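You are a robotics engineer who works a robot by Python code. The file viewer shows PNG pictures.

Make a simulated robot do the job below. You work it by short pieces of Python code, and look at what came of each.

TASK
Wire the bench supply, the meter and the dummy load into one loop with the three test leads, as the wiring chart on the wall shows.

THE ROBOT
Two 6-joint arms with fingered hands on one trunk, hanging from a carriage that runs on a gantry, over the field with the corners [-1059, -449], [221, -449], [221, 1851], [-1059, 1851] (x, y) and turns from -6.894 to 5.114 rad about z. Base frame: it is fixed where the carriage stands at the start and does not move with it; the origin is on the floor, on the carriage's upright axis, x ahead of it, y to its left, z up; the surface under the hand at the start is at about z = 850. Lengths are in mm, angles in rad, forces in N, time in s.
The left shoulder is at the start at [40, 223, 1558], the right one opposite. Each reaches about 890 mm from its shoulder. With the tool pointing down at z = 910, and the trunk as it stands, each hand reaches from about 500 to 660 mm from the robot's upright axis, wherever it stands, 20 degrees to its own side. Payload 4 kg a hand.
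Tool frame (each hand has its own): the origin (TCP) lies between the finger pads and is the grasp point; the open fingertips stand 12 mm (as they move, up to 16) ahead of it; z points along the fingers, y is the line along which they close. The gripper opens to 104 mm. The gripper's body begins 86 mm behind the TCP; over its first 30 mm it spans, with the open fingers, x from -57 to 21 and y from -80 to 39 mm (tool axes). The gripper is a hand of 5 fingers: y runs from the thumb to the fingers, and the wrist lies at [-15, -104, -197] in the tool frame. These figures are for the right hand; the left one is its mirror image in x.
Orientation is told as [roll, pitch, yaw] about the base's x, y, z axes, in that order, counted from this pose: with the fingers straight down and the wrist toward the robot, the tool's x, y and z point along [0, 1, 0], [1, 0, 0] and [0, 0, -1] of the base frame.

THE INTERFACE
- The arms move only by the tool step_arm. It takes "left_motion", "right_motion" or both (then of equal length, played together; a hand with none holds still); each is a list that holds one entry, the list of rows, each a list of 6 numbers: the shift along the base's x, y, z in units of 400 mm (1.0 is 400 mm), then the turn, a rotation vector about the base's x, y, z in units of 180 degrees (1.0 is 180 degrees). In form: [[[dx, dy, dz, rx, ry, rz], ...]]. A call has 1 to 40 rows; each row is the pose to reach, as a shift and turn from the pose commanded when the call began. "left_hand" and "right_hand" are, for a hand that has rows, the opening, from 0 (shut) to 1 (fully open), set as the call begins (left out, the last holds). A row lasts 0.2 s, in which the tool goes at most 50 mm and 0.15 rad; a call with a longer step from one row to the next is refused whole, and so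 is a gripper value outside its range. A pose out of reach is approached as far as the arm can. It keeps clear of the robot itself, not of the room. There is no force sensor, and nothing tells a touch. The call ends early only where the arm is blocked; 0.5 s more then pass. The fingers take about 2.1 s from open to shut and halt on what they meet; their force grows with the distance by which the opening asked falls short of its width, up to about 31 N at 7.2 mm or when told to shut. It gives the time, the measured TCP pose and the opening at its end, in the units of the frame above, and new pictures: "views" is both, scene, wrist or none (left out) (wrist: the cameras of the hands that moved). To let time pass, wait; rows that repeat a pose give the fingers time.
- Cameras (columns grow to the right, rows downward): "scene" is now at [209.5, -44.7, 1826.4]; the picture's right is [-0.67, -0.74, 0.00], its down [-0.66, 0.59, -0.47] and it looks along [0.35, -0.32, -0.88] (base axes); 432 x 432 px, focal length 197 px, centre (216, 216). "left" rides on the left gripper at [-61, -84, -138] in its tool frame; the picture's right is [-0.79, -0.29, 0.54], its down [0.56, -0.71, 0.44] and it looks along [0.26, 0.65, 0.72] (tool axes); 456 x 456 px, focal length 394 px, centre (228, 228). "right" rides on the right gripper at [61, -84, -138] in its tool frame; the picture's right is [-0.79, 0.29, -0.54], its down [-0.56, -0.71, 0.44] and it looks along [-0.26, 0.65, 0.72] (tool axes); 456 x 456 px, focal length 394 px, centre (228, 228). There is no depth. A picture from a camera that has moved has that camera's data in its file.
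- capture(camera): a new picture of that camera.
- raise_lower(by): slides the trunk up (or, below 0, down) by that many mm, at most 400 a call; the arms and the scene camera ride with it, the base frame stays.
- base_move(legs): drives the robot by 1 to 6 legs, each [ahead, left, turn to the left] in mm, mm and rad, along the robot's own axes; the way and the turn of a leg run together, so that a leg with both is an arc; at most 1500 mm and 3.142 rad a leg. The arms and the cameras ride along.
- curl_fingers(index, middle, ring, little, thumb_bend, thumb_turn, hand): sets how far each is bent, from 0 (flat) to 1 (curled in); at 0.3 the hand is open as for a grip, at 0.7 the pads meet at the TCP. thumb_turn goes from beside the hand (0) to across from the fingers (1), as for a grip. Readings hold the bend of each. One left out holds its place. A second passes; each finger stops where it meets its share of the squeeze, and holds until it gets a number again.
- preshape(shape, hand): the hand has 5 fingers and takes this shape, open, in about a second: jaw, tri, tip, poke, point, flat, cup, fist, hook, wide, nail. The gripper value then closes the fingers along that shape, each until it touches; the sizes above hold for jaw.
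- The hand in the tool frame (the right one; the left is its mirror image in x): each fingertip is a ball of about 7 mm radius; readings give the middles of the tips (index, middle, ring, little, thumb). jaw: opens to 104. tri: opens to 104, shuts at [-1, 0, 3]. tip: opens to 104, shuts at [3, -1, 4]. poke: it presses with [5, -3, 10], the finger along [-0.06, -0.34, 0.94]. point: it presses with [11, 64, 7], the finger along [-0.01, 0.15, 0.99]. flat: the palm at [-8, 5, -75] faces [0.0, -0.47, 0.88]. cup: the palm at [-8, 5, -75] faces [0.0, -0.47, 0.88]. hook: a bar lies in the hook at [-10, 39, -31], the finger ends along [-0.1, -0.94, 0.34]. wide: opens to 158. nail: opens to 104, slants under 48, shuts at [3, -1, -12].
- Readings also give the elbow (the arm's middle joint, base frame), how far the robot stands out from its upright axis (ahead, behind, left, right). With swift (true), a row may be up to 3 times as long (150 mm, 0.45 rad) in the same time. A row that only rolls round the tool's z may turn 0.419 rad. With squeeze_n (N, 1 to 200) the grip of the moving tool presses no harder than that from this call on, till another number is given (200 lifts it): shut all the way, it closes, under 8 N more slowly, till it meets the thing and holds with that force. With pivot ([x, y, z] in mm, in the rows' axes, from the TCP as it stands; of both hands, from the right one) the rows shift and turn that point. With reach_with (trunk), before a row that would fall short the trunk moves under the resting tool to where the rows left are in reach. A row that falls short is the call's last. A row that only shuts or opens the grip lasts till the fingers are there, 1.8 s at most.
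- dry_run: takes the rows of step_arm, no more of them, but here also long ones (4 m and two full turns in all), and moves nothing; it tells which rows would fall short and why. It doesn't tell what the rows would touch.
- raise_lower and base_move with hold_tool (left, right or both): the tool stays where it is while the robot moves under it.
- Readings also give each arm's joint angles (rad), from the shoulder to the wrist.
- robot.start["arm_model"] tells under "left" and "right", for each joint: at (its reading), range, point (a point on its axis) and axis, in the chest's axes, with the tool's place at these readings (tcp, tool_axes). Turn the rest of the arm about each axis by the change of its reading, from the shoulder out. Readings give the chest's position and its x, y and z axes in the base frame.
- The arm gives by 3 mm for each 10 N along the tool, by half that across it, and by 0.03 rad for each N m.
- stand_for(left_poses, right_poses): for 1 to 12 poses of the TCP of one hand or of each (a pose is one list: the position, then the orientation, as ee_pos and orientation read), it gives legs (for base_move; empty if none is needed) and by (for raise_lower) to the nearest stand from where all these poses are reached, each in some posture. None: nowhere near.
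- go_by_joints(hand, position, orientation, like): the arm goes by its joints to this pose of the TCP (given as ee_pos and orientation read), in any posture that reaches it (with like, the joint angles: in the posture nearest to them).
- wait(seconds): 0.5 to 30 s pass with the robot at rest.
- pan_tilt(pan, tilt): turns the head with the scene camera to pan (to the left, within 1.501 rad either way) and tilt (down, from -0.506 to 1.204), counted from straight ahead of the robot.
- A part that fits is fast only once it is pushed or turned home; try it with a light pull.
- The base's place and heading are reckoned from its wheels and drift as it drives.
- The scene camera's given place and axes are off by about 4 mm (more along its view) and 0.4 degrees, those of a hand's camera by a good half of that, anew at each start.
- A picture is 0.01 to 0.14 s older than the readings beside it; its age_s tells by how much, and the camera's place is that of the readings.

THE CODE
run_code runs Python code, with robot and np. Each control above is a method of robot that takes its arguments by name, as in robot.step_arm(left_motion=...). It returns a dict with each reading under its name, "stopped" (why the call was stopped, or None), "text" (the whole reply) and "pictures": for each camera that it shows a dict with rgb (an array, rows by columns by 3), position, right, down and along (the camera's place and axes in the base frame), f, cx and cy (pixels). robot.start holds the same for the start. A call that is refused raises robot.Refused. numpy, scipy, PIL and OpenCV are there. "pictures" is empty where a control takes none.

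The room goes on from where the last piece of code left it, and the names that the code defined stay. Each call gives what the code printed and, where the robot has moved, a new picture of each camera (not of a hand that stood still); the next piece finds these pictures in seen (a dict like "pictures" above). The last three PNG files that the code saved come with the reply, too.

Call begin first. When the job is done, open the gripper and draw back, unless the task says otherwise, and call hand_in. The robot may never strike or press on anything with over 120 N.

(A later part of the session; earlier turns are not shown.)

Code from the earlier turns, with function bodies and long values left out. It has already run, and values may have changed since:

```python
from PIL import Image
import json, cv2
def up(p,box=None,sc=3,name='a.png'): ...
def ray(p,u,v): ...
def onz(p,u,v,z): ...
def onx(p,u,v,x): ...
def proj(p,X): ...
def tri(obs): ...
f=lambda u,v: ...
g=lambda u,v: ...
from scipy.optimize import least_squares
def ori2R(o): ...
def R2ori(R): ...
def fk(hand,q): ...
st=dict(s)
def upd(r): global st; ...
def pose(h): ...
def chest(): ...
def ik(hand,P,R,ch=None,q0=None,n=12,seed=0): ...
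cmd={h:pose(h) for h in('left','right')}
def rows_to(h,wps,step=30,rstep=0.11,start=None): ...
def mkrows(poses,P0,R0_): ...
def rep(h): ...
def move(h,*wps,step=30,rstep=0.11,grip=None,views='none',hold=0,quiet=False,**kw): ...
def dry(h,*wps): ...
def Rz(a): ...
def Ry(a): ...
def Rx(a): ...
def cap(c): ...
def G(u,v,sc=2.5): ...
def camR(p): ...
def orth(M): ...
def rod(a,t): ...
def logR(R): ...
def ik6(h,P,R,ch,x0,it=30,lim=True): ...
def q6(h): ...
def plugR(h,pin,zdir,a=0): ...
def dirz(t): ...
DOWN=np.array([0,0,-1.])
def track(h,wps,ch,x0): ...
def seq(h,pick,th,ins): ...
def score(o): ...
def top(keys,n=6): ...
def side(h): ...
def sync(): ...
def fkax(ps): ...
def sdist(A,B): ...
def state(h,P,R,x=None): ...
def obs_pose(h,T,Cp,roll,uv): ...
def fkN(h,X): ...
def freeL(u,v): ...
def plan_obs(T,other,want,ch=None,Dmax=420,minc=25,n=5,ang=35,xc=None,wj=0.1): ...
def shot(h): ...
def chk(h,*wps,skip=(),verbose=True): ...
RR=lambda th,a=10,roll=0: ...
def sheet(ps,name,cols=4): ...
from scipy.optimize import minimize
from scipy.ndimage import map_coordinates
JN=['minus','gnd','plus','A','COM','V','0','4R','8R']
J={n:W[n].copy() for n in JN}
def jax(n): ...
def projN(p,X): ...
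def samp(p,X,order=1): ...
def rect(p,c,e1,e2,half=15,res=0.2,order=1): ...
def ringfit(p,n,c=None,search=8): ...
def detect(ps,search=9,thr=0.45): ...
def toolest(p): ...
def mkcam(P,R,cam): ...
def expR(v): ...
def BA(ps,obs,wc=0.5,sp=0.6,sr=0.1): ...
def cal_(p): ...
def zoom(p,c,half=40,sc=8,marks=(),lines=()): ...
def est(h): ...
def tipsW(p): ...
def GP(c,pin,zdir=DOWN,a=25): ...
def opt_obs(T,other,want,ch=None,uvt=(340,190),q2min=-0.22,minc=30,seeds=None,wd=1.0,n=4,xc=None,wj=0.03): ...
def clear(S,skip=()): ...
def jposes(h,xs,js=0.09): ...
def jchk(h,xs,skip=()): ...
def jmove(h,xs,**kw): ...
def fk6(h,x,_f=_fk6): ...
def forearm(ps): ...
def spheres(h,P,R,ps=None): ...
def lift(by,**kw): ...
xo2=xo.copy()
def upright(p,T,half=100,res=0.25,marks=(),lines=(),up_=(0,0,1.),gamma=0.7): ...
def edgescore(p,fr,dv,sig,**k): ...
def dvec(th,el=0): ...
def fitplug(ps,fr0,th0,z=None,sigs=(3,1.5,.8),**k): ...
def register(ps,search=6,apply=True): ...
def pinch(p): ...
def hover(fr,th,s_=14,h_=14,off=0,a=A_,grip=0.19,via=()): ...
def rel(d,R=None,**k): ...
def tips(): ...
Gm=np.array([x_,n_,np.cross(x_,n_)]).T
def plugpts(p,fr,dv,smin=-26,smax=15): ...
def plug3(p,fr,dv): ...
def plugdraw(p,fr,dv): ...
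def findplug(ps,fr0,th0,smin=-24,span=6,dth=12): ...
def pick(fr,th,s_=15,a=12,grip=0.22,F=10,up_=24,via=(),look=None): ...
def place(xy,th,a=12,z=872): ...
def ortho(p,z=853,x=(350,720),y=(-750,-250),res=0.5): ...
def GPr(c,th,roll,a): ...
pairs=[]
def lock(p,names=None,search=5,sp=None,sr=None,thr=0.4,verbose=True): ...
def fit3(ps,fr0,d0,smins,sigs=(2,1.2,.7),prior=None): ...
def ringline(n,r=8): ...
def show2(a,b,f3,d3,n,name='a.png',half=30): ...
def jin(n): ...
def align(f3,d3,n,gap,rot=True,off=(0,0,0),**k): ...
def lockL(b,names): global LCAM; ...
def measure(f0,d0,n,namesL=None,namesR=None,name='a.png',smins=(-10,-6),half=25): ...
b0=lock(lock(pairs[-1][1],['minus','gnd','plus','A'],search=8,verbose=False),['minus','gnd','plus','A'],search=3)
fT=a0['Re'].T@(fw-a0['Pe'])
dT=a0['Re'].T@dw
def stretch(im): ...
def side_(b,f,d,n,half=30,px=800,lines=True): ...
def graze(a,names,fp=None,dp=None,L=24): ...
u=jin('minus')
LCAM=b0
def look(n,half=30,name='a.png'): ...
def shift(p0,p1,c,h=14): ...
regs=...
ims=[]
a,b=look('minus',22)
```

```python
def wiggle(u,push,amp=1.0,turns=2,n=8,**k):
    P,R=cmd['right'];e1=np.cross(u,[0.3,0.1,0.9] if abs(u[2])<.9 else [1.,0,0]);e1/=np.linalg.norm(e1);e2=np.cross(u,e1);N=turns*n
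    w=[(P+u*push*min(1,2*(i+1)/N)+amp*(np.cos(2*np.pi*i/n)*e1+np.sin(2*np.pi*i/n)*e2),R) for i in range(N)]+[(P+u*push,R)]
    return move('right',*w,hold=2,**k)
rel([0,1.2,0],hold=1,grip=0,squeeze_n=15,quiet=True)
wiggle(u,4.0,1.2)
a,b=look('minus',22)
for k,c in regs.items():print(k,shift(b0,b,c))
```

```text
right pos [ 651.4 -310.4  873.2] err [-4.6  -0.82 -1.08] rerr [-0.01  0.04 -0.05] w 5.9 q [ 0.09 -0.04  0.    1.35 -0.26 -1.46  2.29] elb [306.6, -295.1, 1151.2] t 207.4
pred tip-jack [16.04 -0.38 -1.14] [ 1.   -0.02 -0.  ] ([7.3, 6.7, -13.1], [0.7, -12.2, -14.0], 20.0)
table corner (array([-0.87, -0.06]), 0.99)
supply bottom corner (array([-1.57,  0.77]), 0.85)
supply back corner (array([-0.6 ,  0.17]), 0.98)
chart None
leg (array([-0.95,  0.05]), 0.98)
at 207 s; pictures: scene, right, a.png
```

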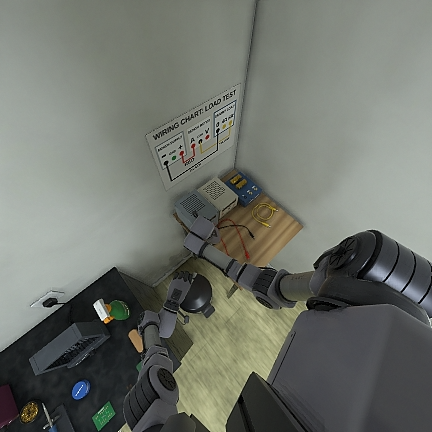

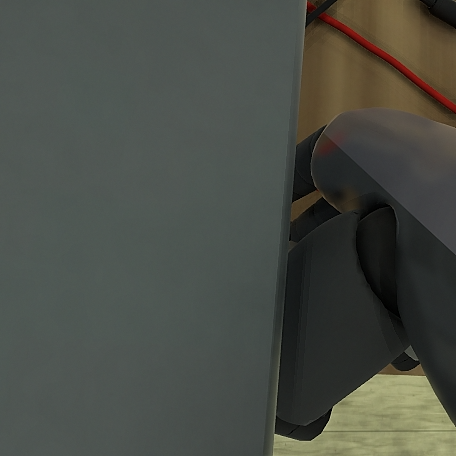

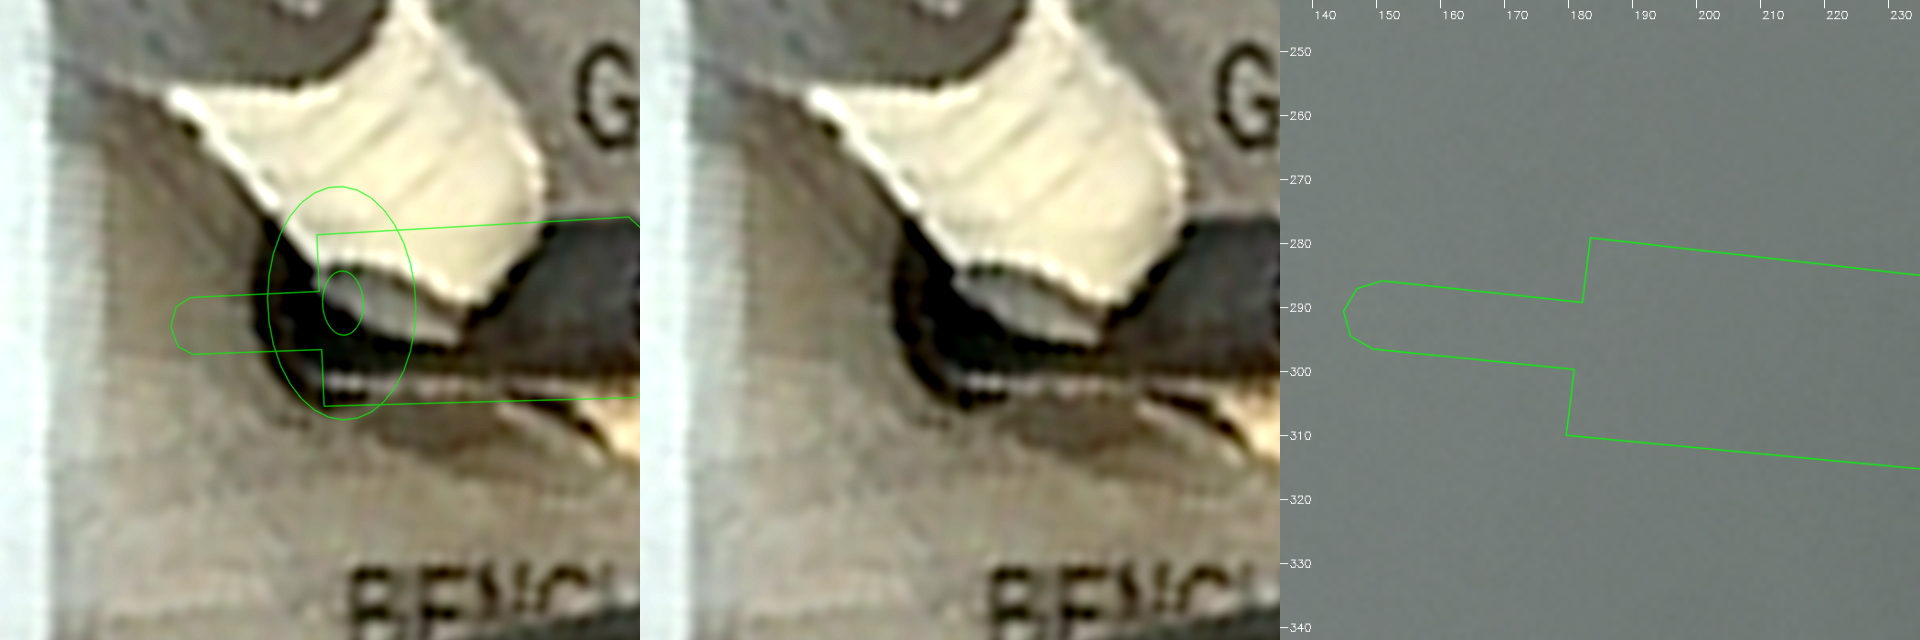

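```python
wiggle(u,2.5,0.9,turns=1)
a,b=look('minus',22,'b.png')
rel(-u*5.5,step=1.5,hold=1)
rel([0,0,0],grip=0.26,hold=3)
up_dir=-cmd['right'][1]@Gm[:,2];print(up_dir)
rel(up_dir*22,step=5,hold=0)
rel([-35,0,25],step=10,hold=1)
a=cal_(shot('right'));b=shot('left')
for k in('position','right','down','along'):b[k]=LCAM[k]
a=lock(a,['gnd','plus'],search=4);b=lock(b,['gnd','plus','A','COM'],search=3,sp=1,sr=.1)
f3=J['minus'].copy();show2(a,b,f3,u,'minus','a.png',35)
```

```text
right pos [ 651.5 -310.7  873.9] err [-7.   -1.07 -0.38] rerr [-0.01  0.04 -0.05] w 7.0 q [ 0.09 -0.04  0.    1.34 -0.26 -1.46  2.29] elb [308.0, -295.4, 1150.5] t 209.7
pred tip-jack [17.02 -0.61 -0.54] [ 1.   -0.02 -0.  ] ([7.3, 6.7, -13.1], [0.7, -12.2, -14.0], 20.0)
right pos [ 651.5 -310.1  874.9] err [-1.5  -0.58  0.62] rerr [-0.06  0.06  0.18] w 6.2 q [ 0.08 -0.04  0.    1.36 -0.26 -1.46  2.28] elb [308.2, -293.8, 1152.6] t 211.2
right pos [ 651.4 -308.5  874.6] err [-1.6   1.02  0.32] rerr [-0.06  0.06  0.06] w 29.2 q [ 0.08 -0.04  0.    1.35 -0.26 -1.46  2.29] elb [306.1, -295.3, 1150.1] t 213.1
[-0.3  -0.37  0.88]
right pos [ 644.6 -317.3  894.2] err [-1.87  0.39  0.57] rerr [-0.06  0.06  0.06] w 29.2 q [ 0.05 -0.03  0.    1.45 -0.24 -1.52  2.27] elb [295.5, -302.6, 1151.5] t 214.5
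right pos [ 610.9 -316.7  917.5] err [-0.57  0.99 -1.13] rerr [-0.06  0.06  0.06] w 29.2 q [-0.05 -0.05  0.    1.64 -0.27 -1.61  2.24] elb [262.7, -299.1, 1147.1] t 216.0
no rings
no rings
at 216 s; pictures: scene, right, b.png, a.png
```

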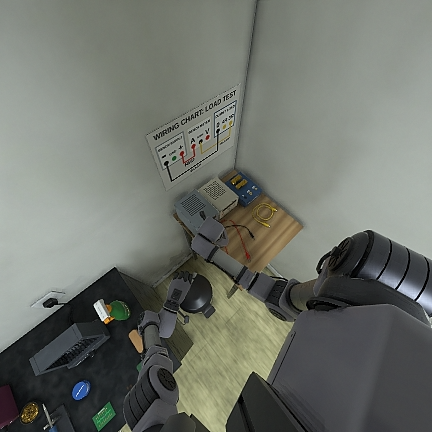

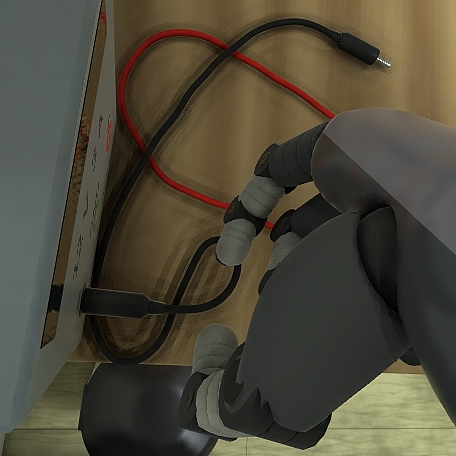

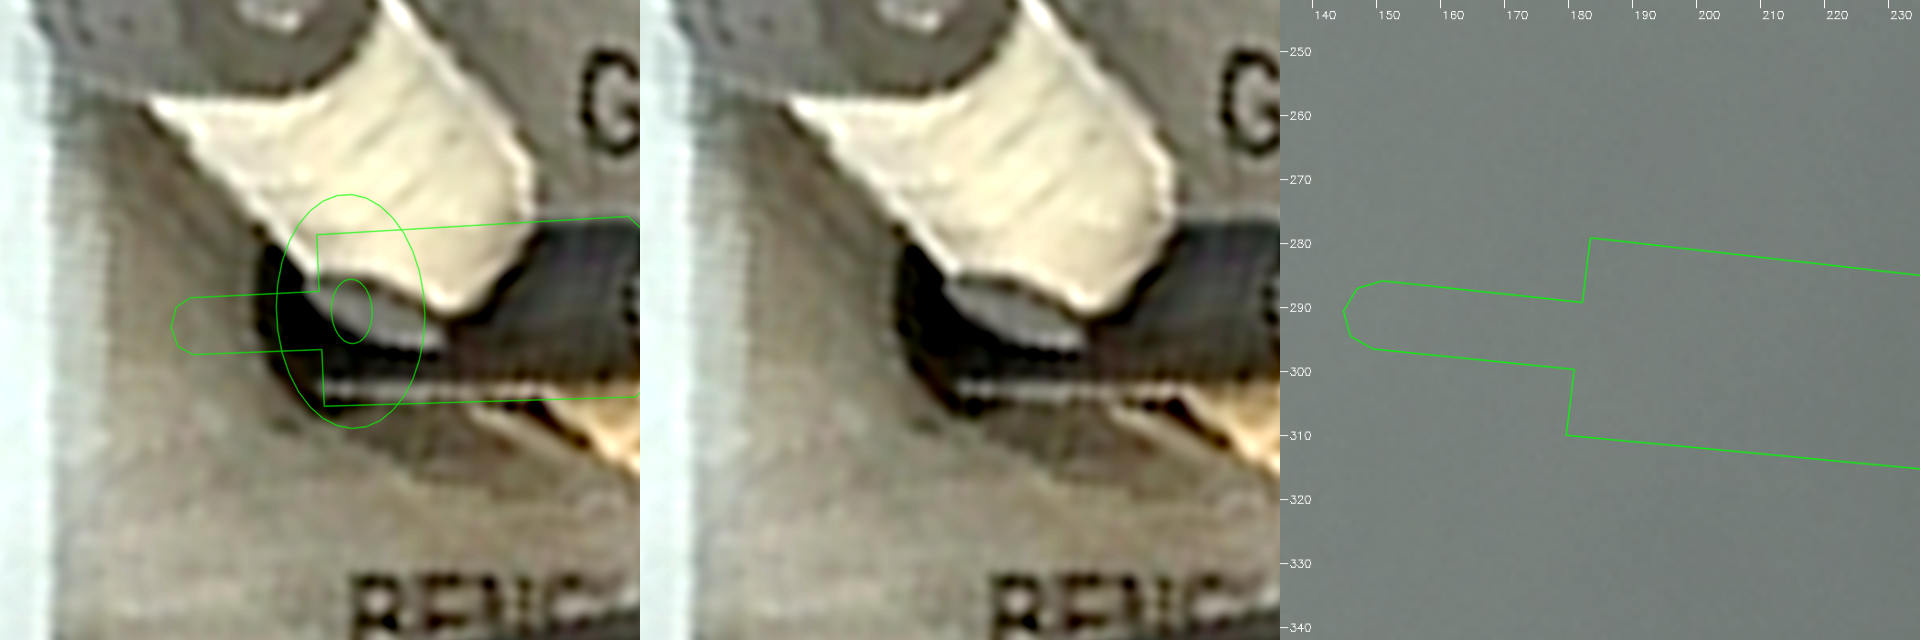

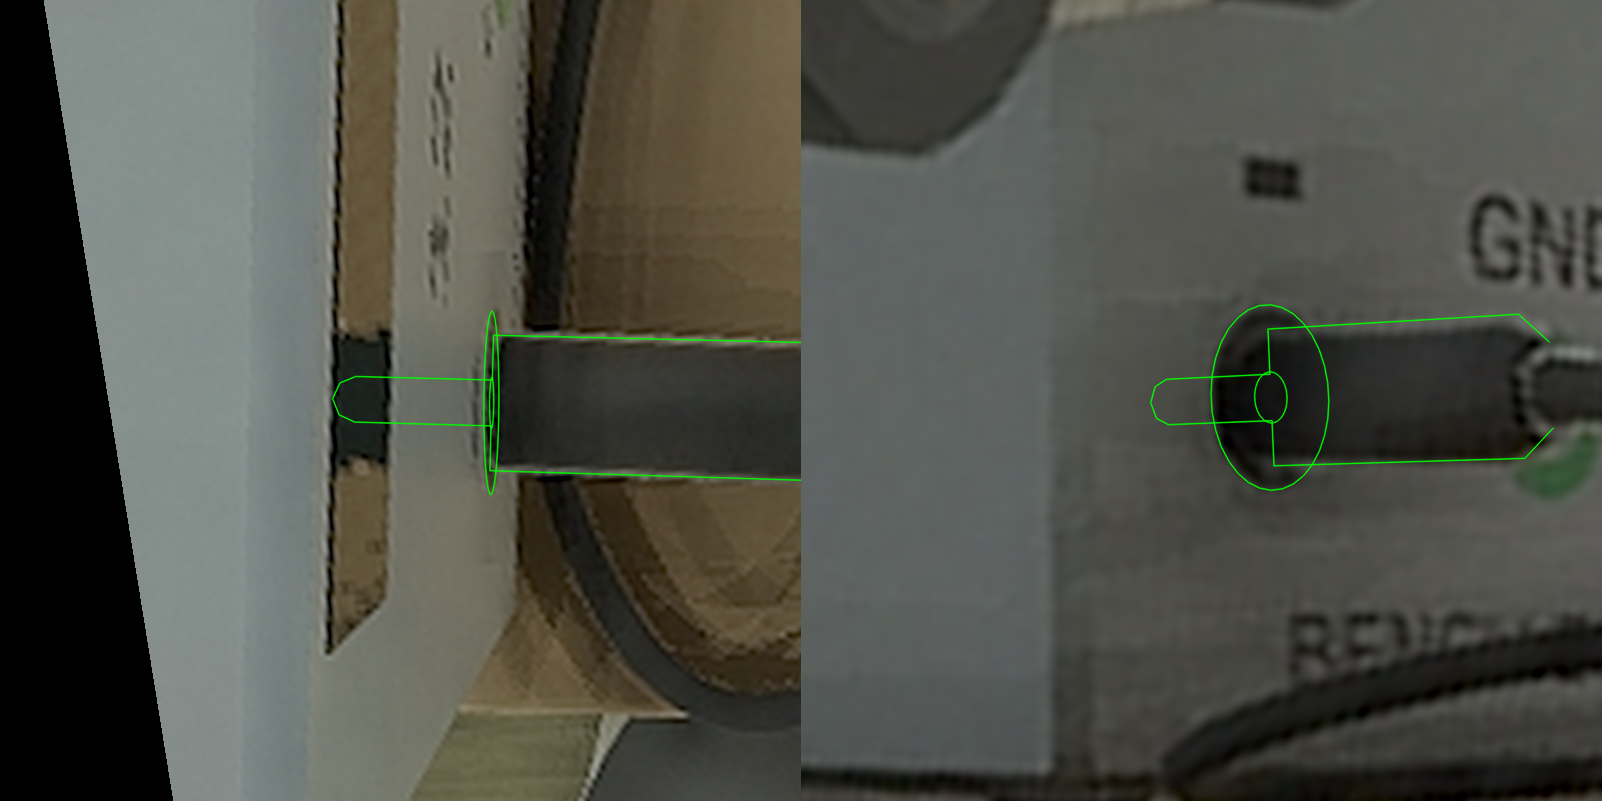

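```python
move('right',GPr([560,-350,950],45,10,12),GPr([520,-340,930],110,0,10),quiet=True)
Pi,Ri=GPr(J['plus']-[16,0,0],0,25,17);o=ik6('right',Pi,Ri,chest(),np.array([0,0.1,1.5,-0.1,-1.2,2.3]));S=spheres('right',Pi,Ri,o[1])
out=opt_obs(J['plus'],S,[-0.45,1,0.16],q2min=-0.19,minc=35,seeds=[q6('left'),xo2],wj=0.08,uvt=(340,190),wd=3)
xc_=out[0]['x'];jchk('left',[xc_])
move('right',GP([490,-330,915],dirz(115),DOWN,10),hold=1);v1=cal_(shot('right'))
move('right',GP([475,-322,900],dirz(150),DOWN,14),hold=1);v2=cal_(shot('right'))
fr,th,sc=findplug([v1,v2],[447,-308,855.7],152,smin=-22,span=9,dth=16);print(fr,th,sc)
sheet([zoom(p,projN(p,fr-8*dvec(th)),70,4,lines=plugdraw(p,fr,dvec(th))) for p in (v1,v2)],'a.png',2)
```

```text
0.94 [ 614. -141.  886.] [-0.33 -0.79 -0.81] [ 0.52 -0.19  0.3   1.65 -1.11 -2.12] D 408 cam [490. -30. 932.] uv [355. 191.] (61.552, 'bottle2', 5) 168
jchk (56.63, 'bottle', 13) other 143
right pos [ 488.5 -332.5  902.9] err [-2.68 -0.9   1.44] rerr [-0.13 -0.03  0.  ] w 29.1 q [-0.61  0.18  0.    1.98  0.28 -0.73  0.08] elb [97.8, -419.3, 1197.4] t 221.4
right pos [ 474.2 -322.3  887.6] err [-1.86 -0.14  1.24] rerr [0.01 0.13 0.44] w 29.1 q [-0.49  0.38  0.    1.9   0.88 -0.99 -0.61] elb [156.5, -470.6, 1196.8] t 223.0
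[ 448.33 -307.13  855.7 ] 150.32343112559707 1.4599744696925145
at 223 s; pictures: scene, right, a.png
```

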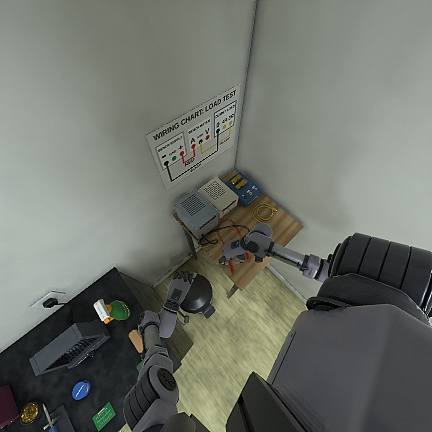

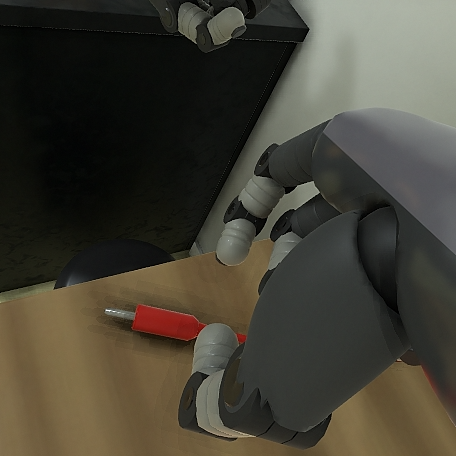

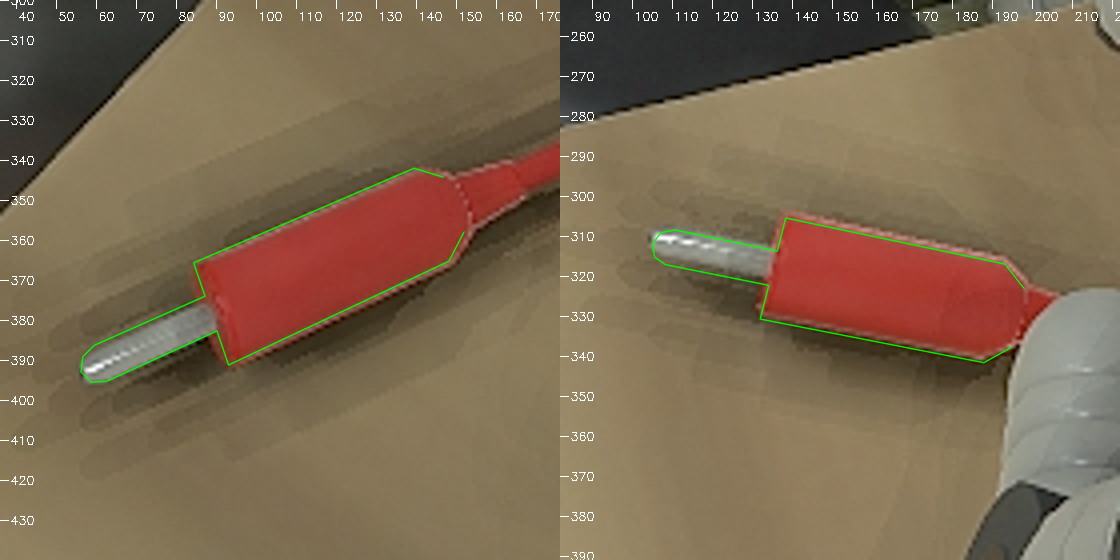

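```python
jmove('left',[xc_],hold=1)
LCAM=None;b=lockL(shot('left'),['gnd','plus','A','COM','V'])
qs=pick(fr,th,s_=18,a=21,F=10,up_=24)
```

```text
left pos [ 615.1 -141.6  887.8] err [ 1.38 -0.48  1.64] rerr [0.08 0.26 0.19] w 0.0 q [ 0.51 -0.19  0.    0.32  1.64 -1.1  -2.1 ] elb [358.5, 90.4, 1210.9] t 225.3
no rings
no rings
right pos [ 462.7 -315.2  861.1] err [-0.88  0.16  1.76] rerr [ 0.2  -0.2  -0.21] w 21.2 q [-0.43  0.35  0.    1.77  0.99 -1.04 -0.67] elb [172.5, -460.1, 1185.7] t 227.4
fit [ 448.82 -307.93  855.7 ] 148.33298875366233 1.59 pinch rel: along 2.122896990377952 across -0.6819056666754955 z 873.5688791334431 [7.0, 16.7, -11.6] [1.0, -20.3, -13.5]
right pos [ 465.8 -314.5  845.2] err [0.04 1.32 1.83] rerr [ 0.2  -0.2  -0.21] w 23.5 q [-0.4   0.34  0.    1.7   0.99 -1.02 -0.72] elb [175.3, -453.4, 1181.6] t 230.0
down [ 466.04 -314.99  858.37] ([8.2, 17.6, -12.4], [-0.1, -18.3, -13.7], 36.9)
shut [ 464.37 -316.18  857.9 ] ([7.3, 9.2, -11.9], [1.4, -14.3, -12.6], 24.2)
right pos [ 464.6 -314.9  868.3] err [-1.16  0.92  0.93] rerr [ 0.16 -0.16 -0.15] w 6.1 q [-0.43  0.37  0.    1.79  0.99 -1.04 -0.65] elb [173.3, -466.2, 1187.5] t 232.6
up [ 463.08 -317.18  880.86] ([7.3, 7.6, -12.3], [1.4, -14.3, -12.6], 22.7)
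at 233 s; pictures: scene, right, left, a.png
```

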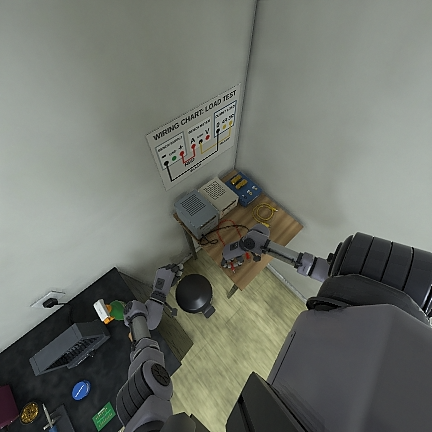

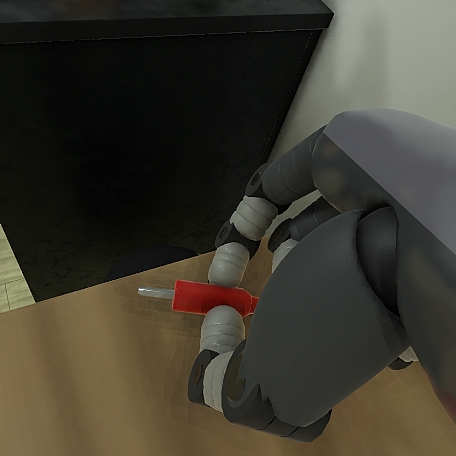

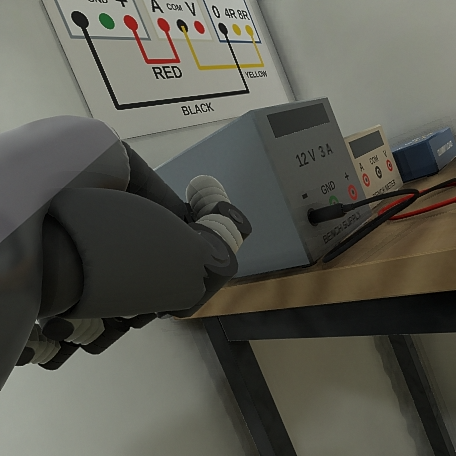

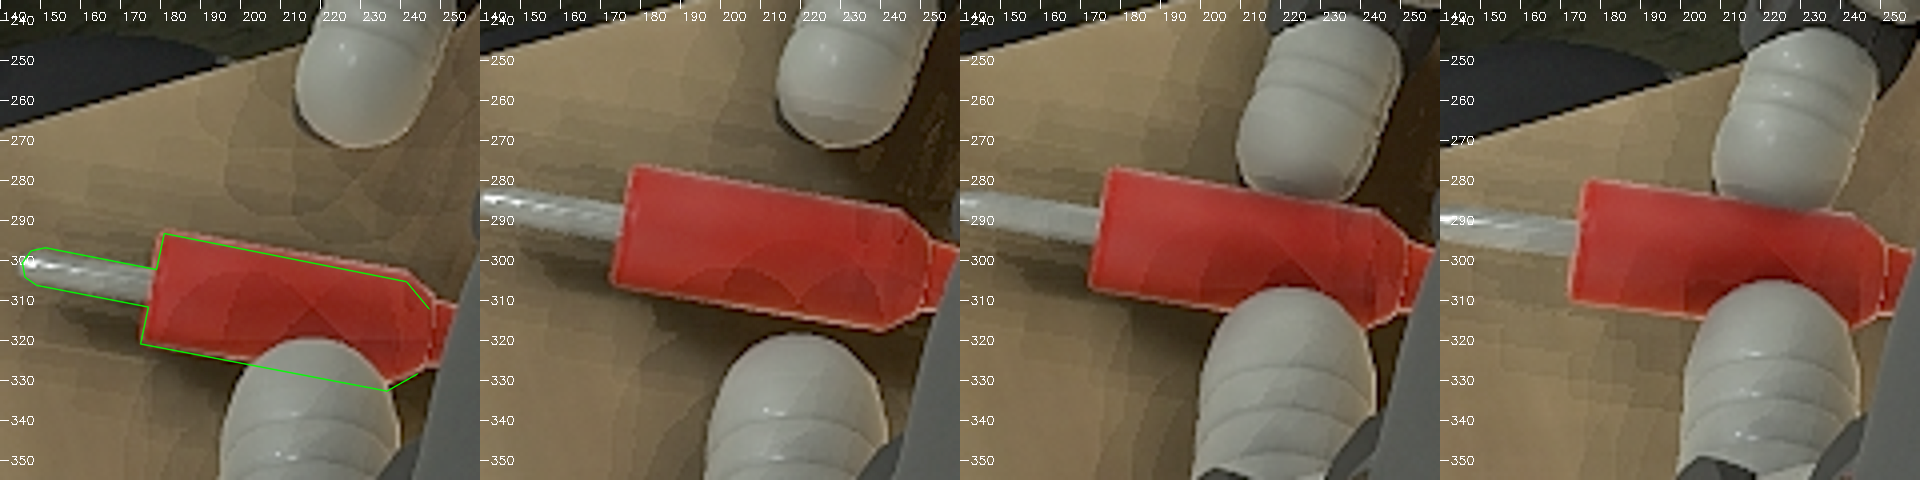

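```python
_rr=np.arange(0.5,10.1,0.5);_th=np.arange(0,2*np.pi,np.pi/16)
def ringscore(p,n,duv,im=None):
    e1,e2=jax(n);X=J[n]+(_rr[:,None]*np.cos(_th))[...,None]*e1+(_rr[:,None]*np.sin(_th))[...,None]*e2
    uv=projN(p,X)-.5+duv;im=np.asarray(p['rgb']).astype(float) if im is None else im
    v=np.stack([map_coordinates(im[...,k],[uv[...,1],uv[...,0]],order=1,mode='nearest') for k in range(3)],-1)
    ring=v[(_rr>4.6)&(_rr<7.4)];outer=v[_rr>8.9];inner=v[(_rr>2.4)&(_rr<3.6)]
    ref=(outer.mean((0,1))+inner.mean((0,1)))/2;d=ring.mean((0,1))-ref;nd=np.linalg.norm(d)+1e-6
    return nd
def ringuv(p,n,duv=(0,0),span=1.5):
    im=np.asarray(p['rgb']).astype(float);g=np.arange(-span,span+.01,.5)
    b=max((ringscore(p,n,np.array(duv)+[x,y],im),x,y) for x in g for y in g);x0=np.array(duv)+b[1:]
    r=minimize(lambda x:-ringscore(p,n,x,im),x0,method='Nelder-Mead',options=dict(xatol=.02,fatol=1e-3,initial_simplex=x0+[[0,0],[.3,0],[0,.3]]))
    return projN(p,J[n])+r.x,-r.fun
def lock2(p,names,span=7,sp=None,sr=None,verbose=True):
    left=p['h']=='left';sp=sp or(2.5 if left else .7);sr=sr or(.35 if left else .12);im=np.asarray(p['rgb']).astype(float)
    g=np.arange(-span,span+.1,1.);b=max((sum(ringscore(p,n,np.array([x,y]),im) for n in names),x,y) for x in g for y in g)
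    obs=[(n,*ringuv(p,n,b[1:])) for n in names];q=dict(p);piv=p['position'] if left else p['Pe'];C0=camR(p)
    def cm(x):
        E=expR(np.radians(x[3:]));C=E@C0
        return dict(position=piv+x[:3]+E@(p['position']-piv),right=C[:,0],down=C[:,1],along=C[:,2],f=394.2,cx=228.,cy=228.)
    def res(x):c=cm(x);return np.r_[np.concatenate([(projN(c,J[n])-uv)/.2 for n,uv,f_ in obs]),x[:3]/sp,x[3:]/sr]
    r=least_squares(res,np.zeros(6),loss='soft_l1');q.update(cm(r.x))
    if not left:q['Pe']=p['Pe']+r.x[:3];q['Re']=expR(np.radians(r.x[3:]))@p['Re']
    if verbose:print('lock2',p['h'],r.x,[(n,round(f_),(projN(q,J[n])-uv).round(1).tolist()) for n,uv,f_ in obs])
    return q
LCAM=lock2(shot('left'),['plus','A','COM','V'])
Image.fromarray(upright(LCAM,J['plus'],60,.15,lines=[ringline(n) for n in JN[:6]])).save('b.png')
wp=[GPr([480,-330,915],130,0,21),GPr([520,-365,930],85,10,21),GPr([565,-390,920],35,20,21),GPr([592,-394,895],-4,25,21)]
chk('right',*wp,skip=('table',))
pairs=[]
for w in wp:
    move('right',w,step=15,rstep=0.09,hold=1);pairs.append((cal_(shot('right')),shot('left')));print(tips())
def withL(b):
    b=dict(b)
    for k in('position','right','down','along'):b[k]=LCAM[k]
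    return b
sheet([zoom(a,(195,295),60,4) for a,b in pairs]+[upright(withL(b),pinch(a),40,0.167)[:480,:480] for a,b in pairs],'a.png',4)
```

```text
lock2 left [-3.59 -1.28 -0.23 -0.14  0.04 -0.23] [('plus', 32, [0.0, -0.0]), ('A', 56, [0.0, 0.0]), ('COM', 96, [-0.0, -0.0]), ('V', 58, [-0.0, -0.0])]
chk (55.648, 'supply', 6) margin 0.52 other 155 q2min 0.11 [-0.2   0.11  1.64 -0.14 -1.36  2.3 ]
right pos [ 478.3 -328.1  902. ] err [-1.57  1.13  0.66] rerr [ 0.12 -0.13  0.29] w 6.1 q [-0.57  0.41  0.    1.95  0.83 -0.83 -0.21] elb [141.2, -487.0, 1212.2] t 233.9
([7.3, 7.6, -12.3], [1.4, -14.3, -12.6], 22.7)
right pos [ 518.4 -364.6  916.4] err [ 0.32 -0.44 -0.08] rerr [-0.07  0.04  0.41] w 6.0 q [-0.54  0.29  0.    1.96  0.2  -0.91  0.8 ] elb [131.0, -448.1, 1195.6] t 236.4
([7.3, 7.6, -12.3], [1.2, -13.3, -12.5], 21.8)
right pos [ 562.8 -386.9  906.8] err [-0.28 -0.81 -0.23] rerr [-0.4  -0.09  0.12] w 6.0 q [-0.35  0.19  0.    1.82 -0.07 -1.23  1.66] elb [179.5, -406.4, 1165.0] t 239.1
([7.3, 7.6, -12.3], [1.2, -13.3, -12.5], 21.8)
right pos [ 590.8 -389.7  881.9] err [-2.25 -1.05 -0.55] rerr [-0.22 -0.01  0.02] w 6.0 q [-0.2   0.12  0.    1.64 -0.14 -1.36  2.3 ] elb [222.6, -366.5, 1149.2] t 241.3
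([7.3, 7.6, -12.3], [1.2, -13.3, -12.5], 21.8)
at 241 s; pictures: scene, right, b.png, a.png
```

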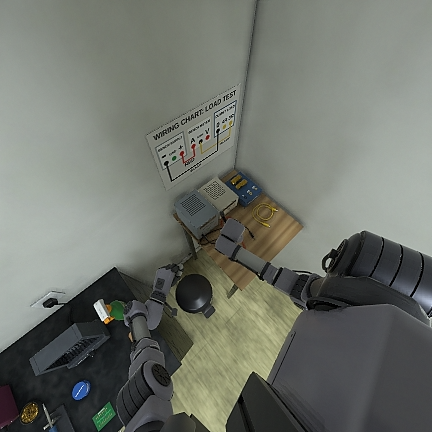

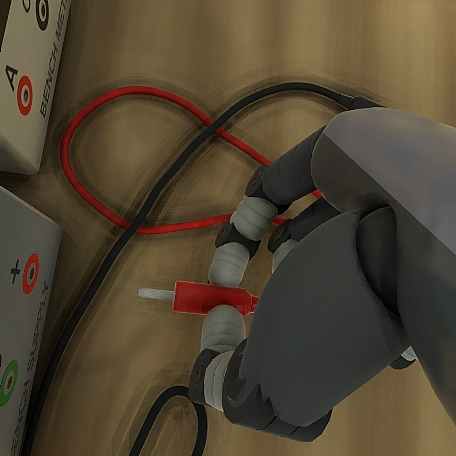

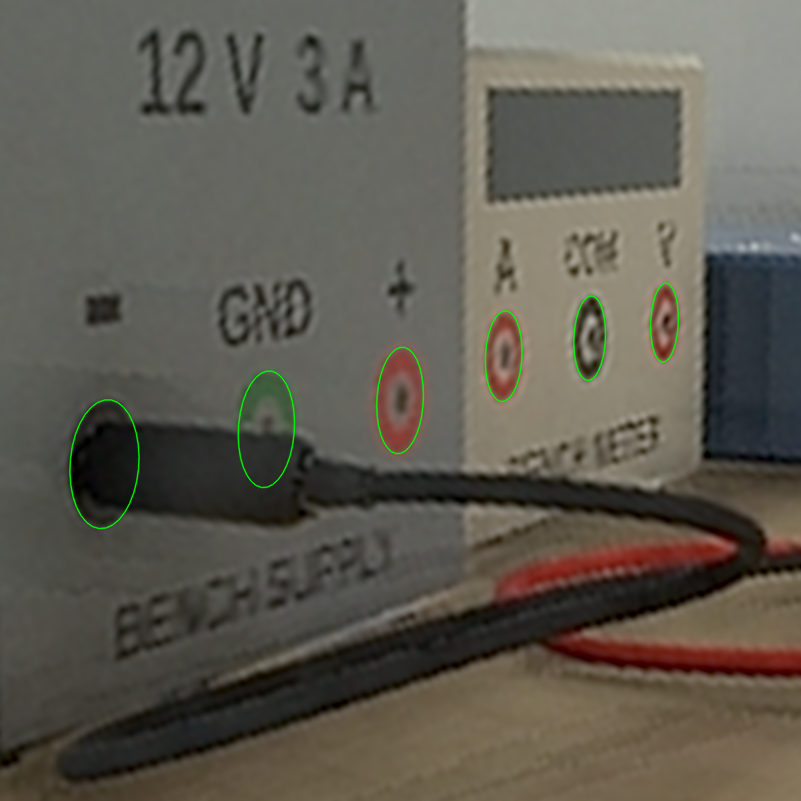

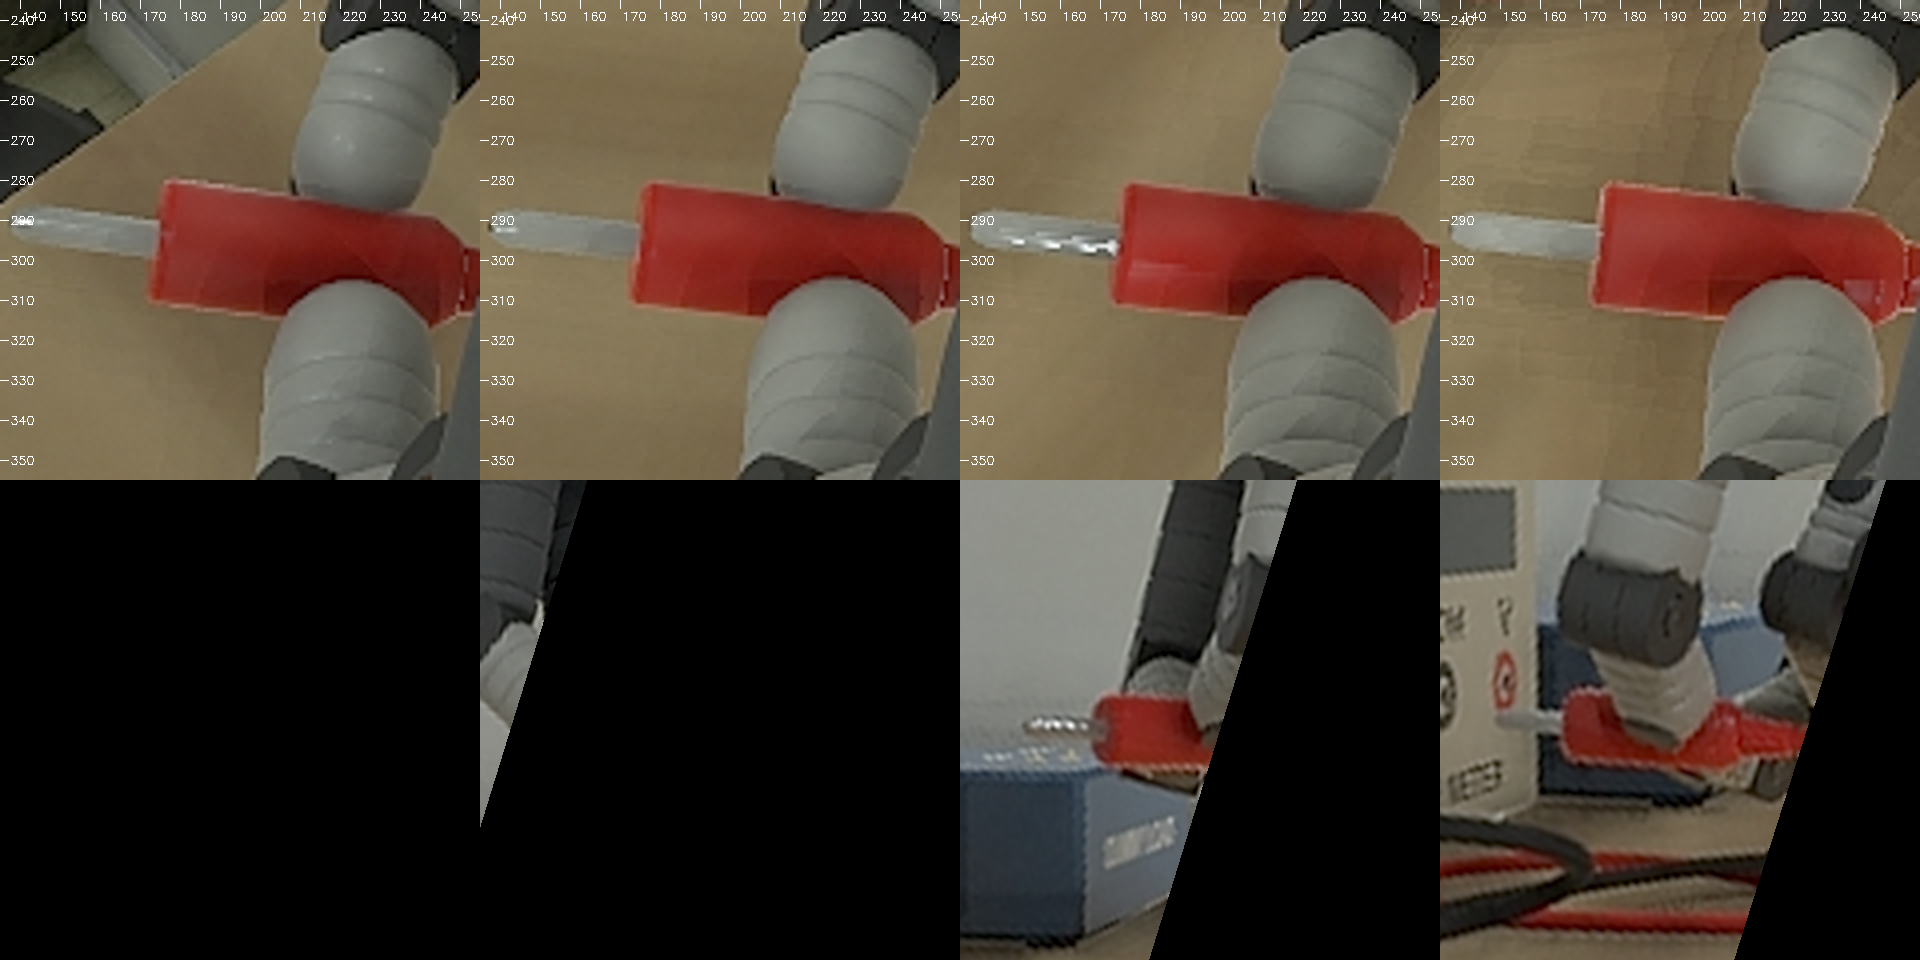

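```python
a=lock2(pairs[3][0],['gnd','plus','A'],span=3);b=lock2(withL(pairs[3][1]),['plus','A'],span=1,sp=.7,sr=.07);LCAM=b
fw,dw,sc=fit3([a,b],pinch(a)+[19,0,0],[1,0,0],[-12,-8]);fT=a['Re'].T@(fw-a['Pe']);dT=a['Re'].T@dw;print(fw,dw,sc,fT,dT.round(3))
a1,b1=pairs[2];b1=withL(b1)
f1,d1,sc=fit3([a1,b1],a1['Pe']+a1['Re']@fT,a1['Re']@dT,[-12,-10]);print(a1['Re'].T@(f1-a1['Pe']),(a1['Re'].T@d1).round(3),sc)
sheet([side_(b,fw,dw,'plus',35,640),side_(b1,f1,d1,'plus',35,640),cv2.resize(zoom(a,(185,292),55,6,lines=plugdraw(a,fw,dw)),(641,641))],'a.png',3)
```

```text
lock2 right [ 0.17  0.6  -0.54  0.01  0.02 -0.  ] [('gnd', 44, [-0.0, -0.0]), ('plus', 69, [0.1, 0.0]), ('A', 98, [-0.0, 0.0])]
lock2 left [-0.03 -0.02  0.02 -0.   -0.   -0.  ] [('plus', 27, [0.0, -0.0]), ('A', 52, [-0.0, 0.0])]
[ 609.43 -392.13  893.28] [1.   0.01 0.07] 1.4545285730837945 [19.39 -7.76 -4.85] [ 0.89 -0.32  0.33]
[19.39 -7.24 -3.35] [ 0.88 -0.26  0.4 ] 1.4832577529441329
at 241 s; pictures: a.png
```

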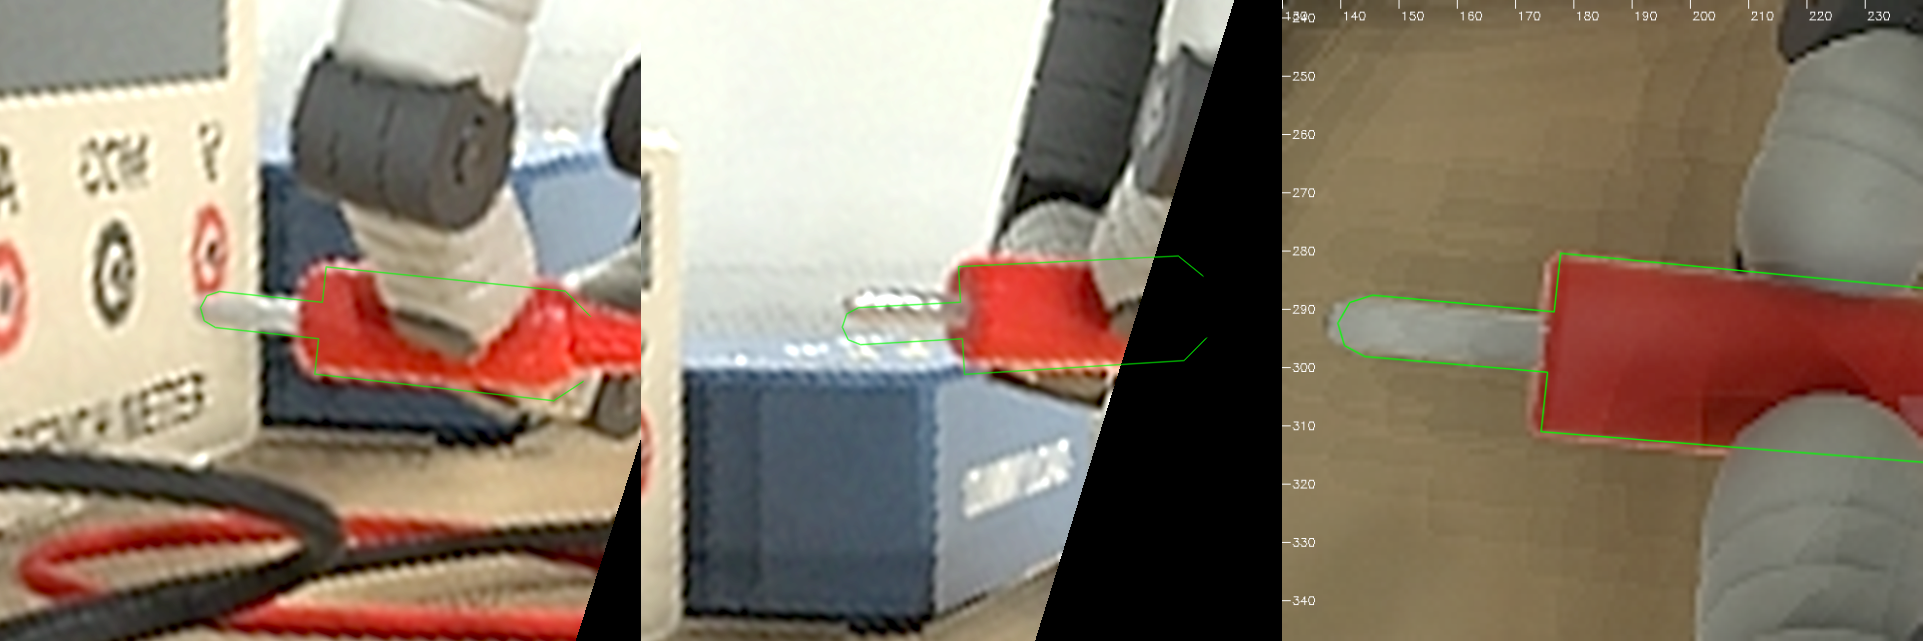

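```python
dw=dw+[0,0,-0.012];dw/=np.linalg.norm(dw);fw=fw+0.6*dw+[0,0,0.05];fT=a['Re'].T@(fw-a['Pe']);dT=a['Re'].T@dw
n='plus';u=jin(n);align(fw,dw,n,18)
a,b=look(n,30);Image.fromarray(graze(a,['gnd','plus','A'])).save('b.png')
```

```text
right pos [ 614.9 -391.4  876.6] err [-1.06 -0.84 -0.4 ] rerr [-0.14 -0.29  0.09] w 6.0 q [-0.1   0.13  0.    1.54 -0.11 -1.41  2.3 ] elb [259.8, -366.1, 1148.7] t 242.6
pred tip-jack [-17.43  -0.73   0.98] [ 1.   -0.02  0.01] ([7.3, 7.6, -12.3], [1.2, -13.3, -12.5], 21.8)
at 243 s; pictures: scene, right, a.png, b.png
```

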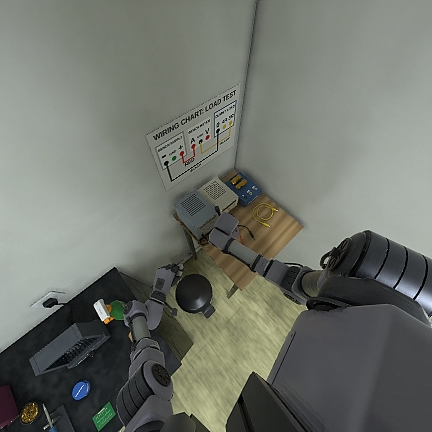

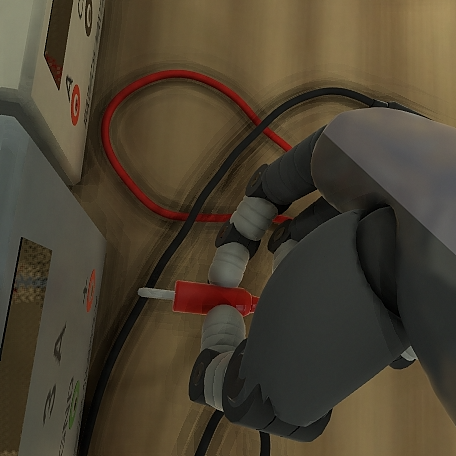

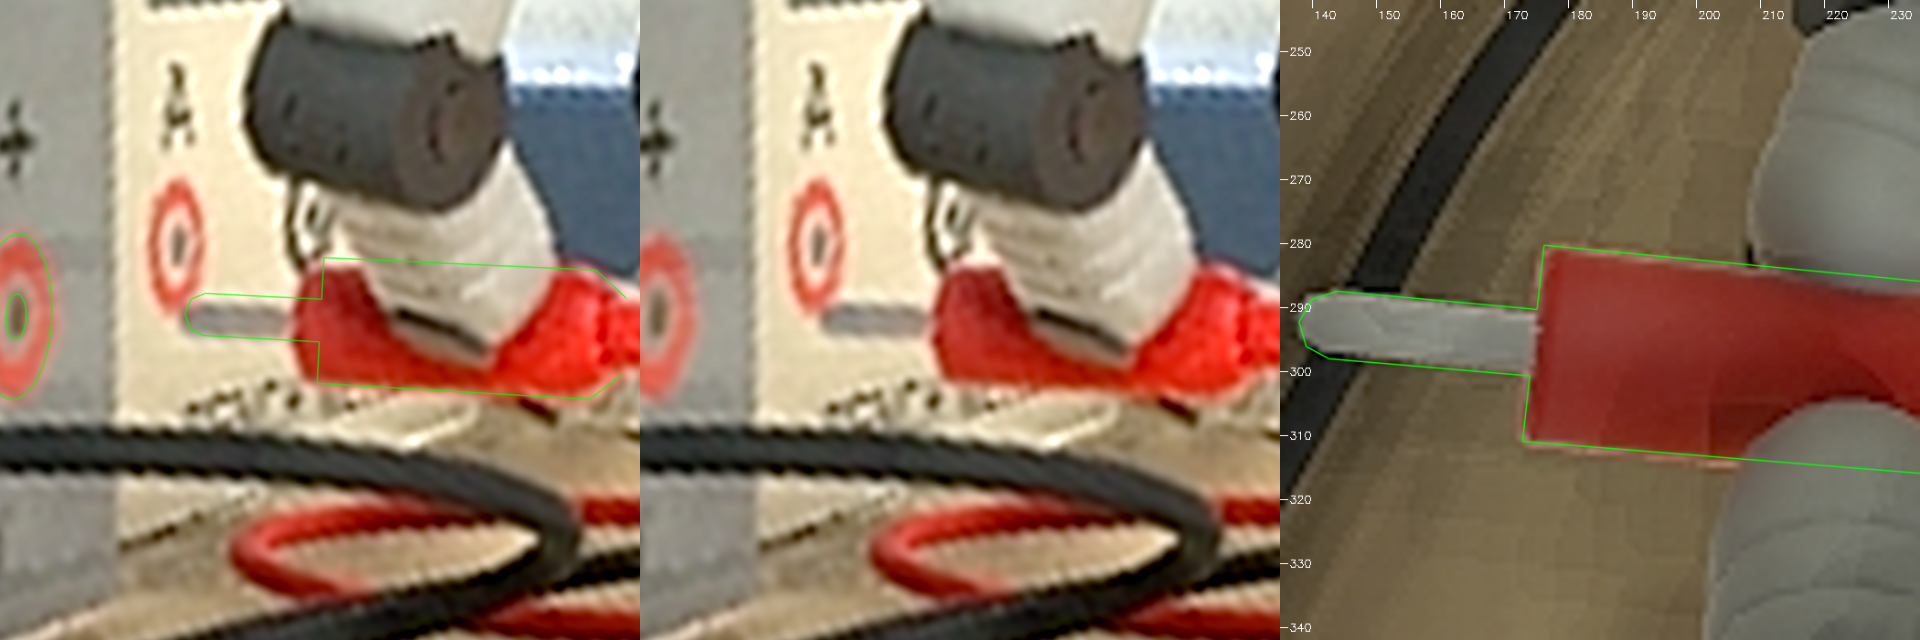

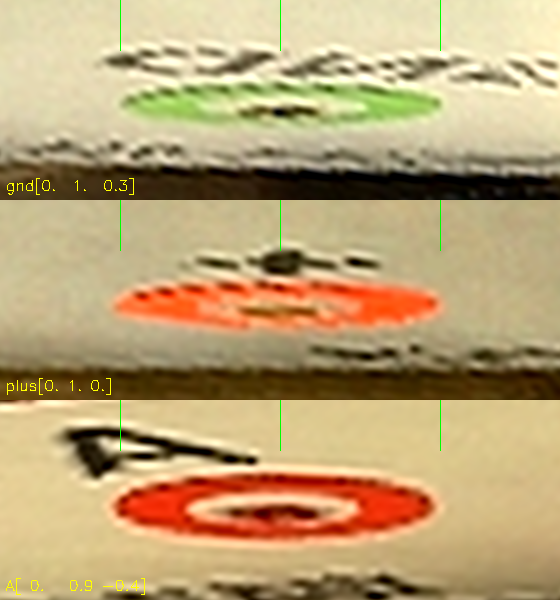

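```python
rel(u*13+[0,0.9,-0.4],step=4,hold=2)
a,b=look(n,22);Image.fromarray(graze(a,['plus','A'])).save('b.png')
```

```text
right pos [ 628.5 -390.4  876.7] err [-0.46 -0.48  0.1 ] rerr [-0.12 -0.4   0.09] w 6.0 q [-0.06  0.13  0.    1.5  -0.11 -1.41  2.29] elb [269.5, -360.9, 1150.2] t 243.8
pred tip-jack [-4.21  0.32  0.6 ] [ 1.   -0.02  0.01] ([7.3, 7.6, -12.3], [1.2, -13.3, -12.5], 21.8)
at 244 s; pictures: scene, right, a.png, b.png
```

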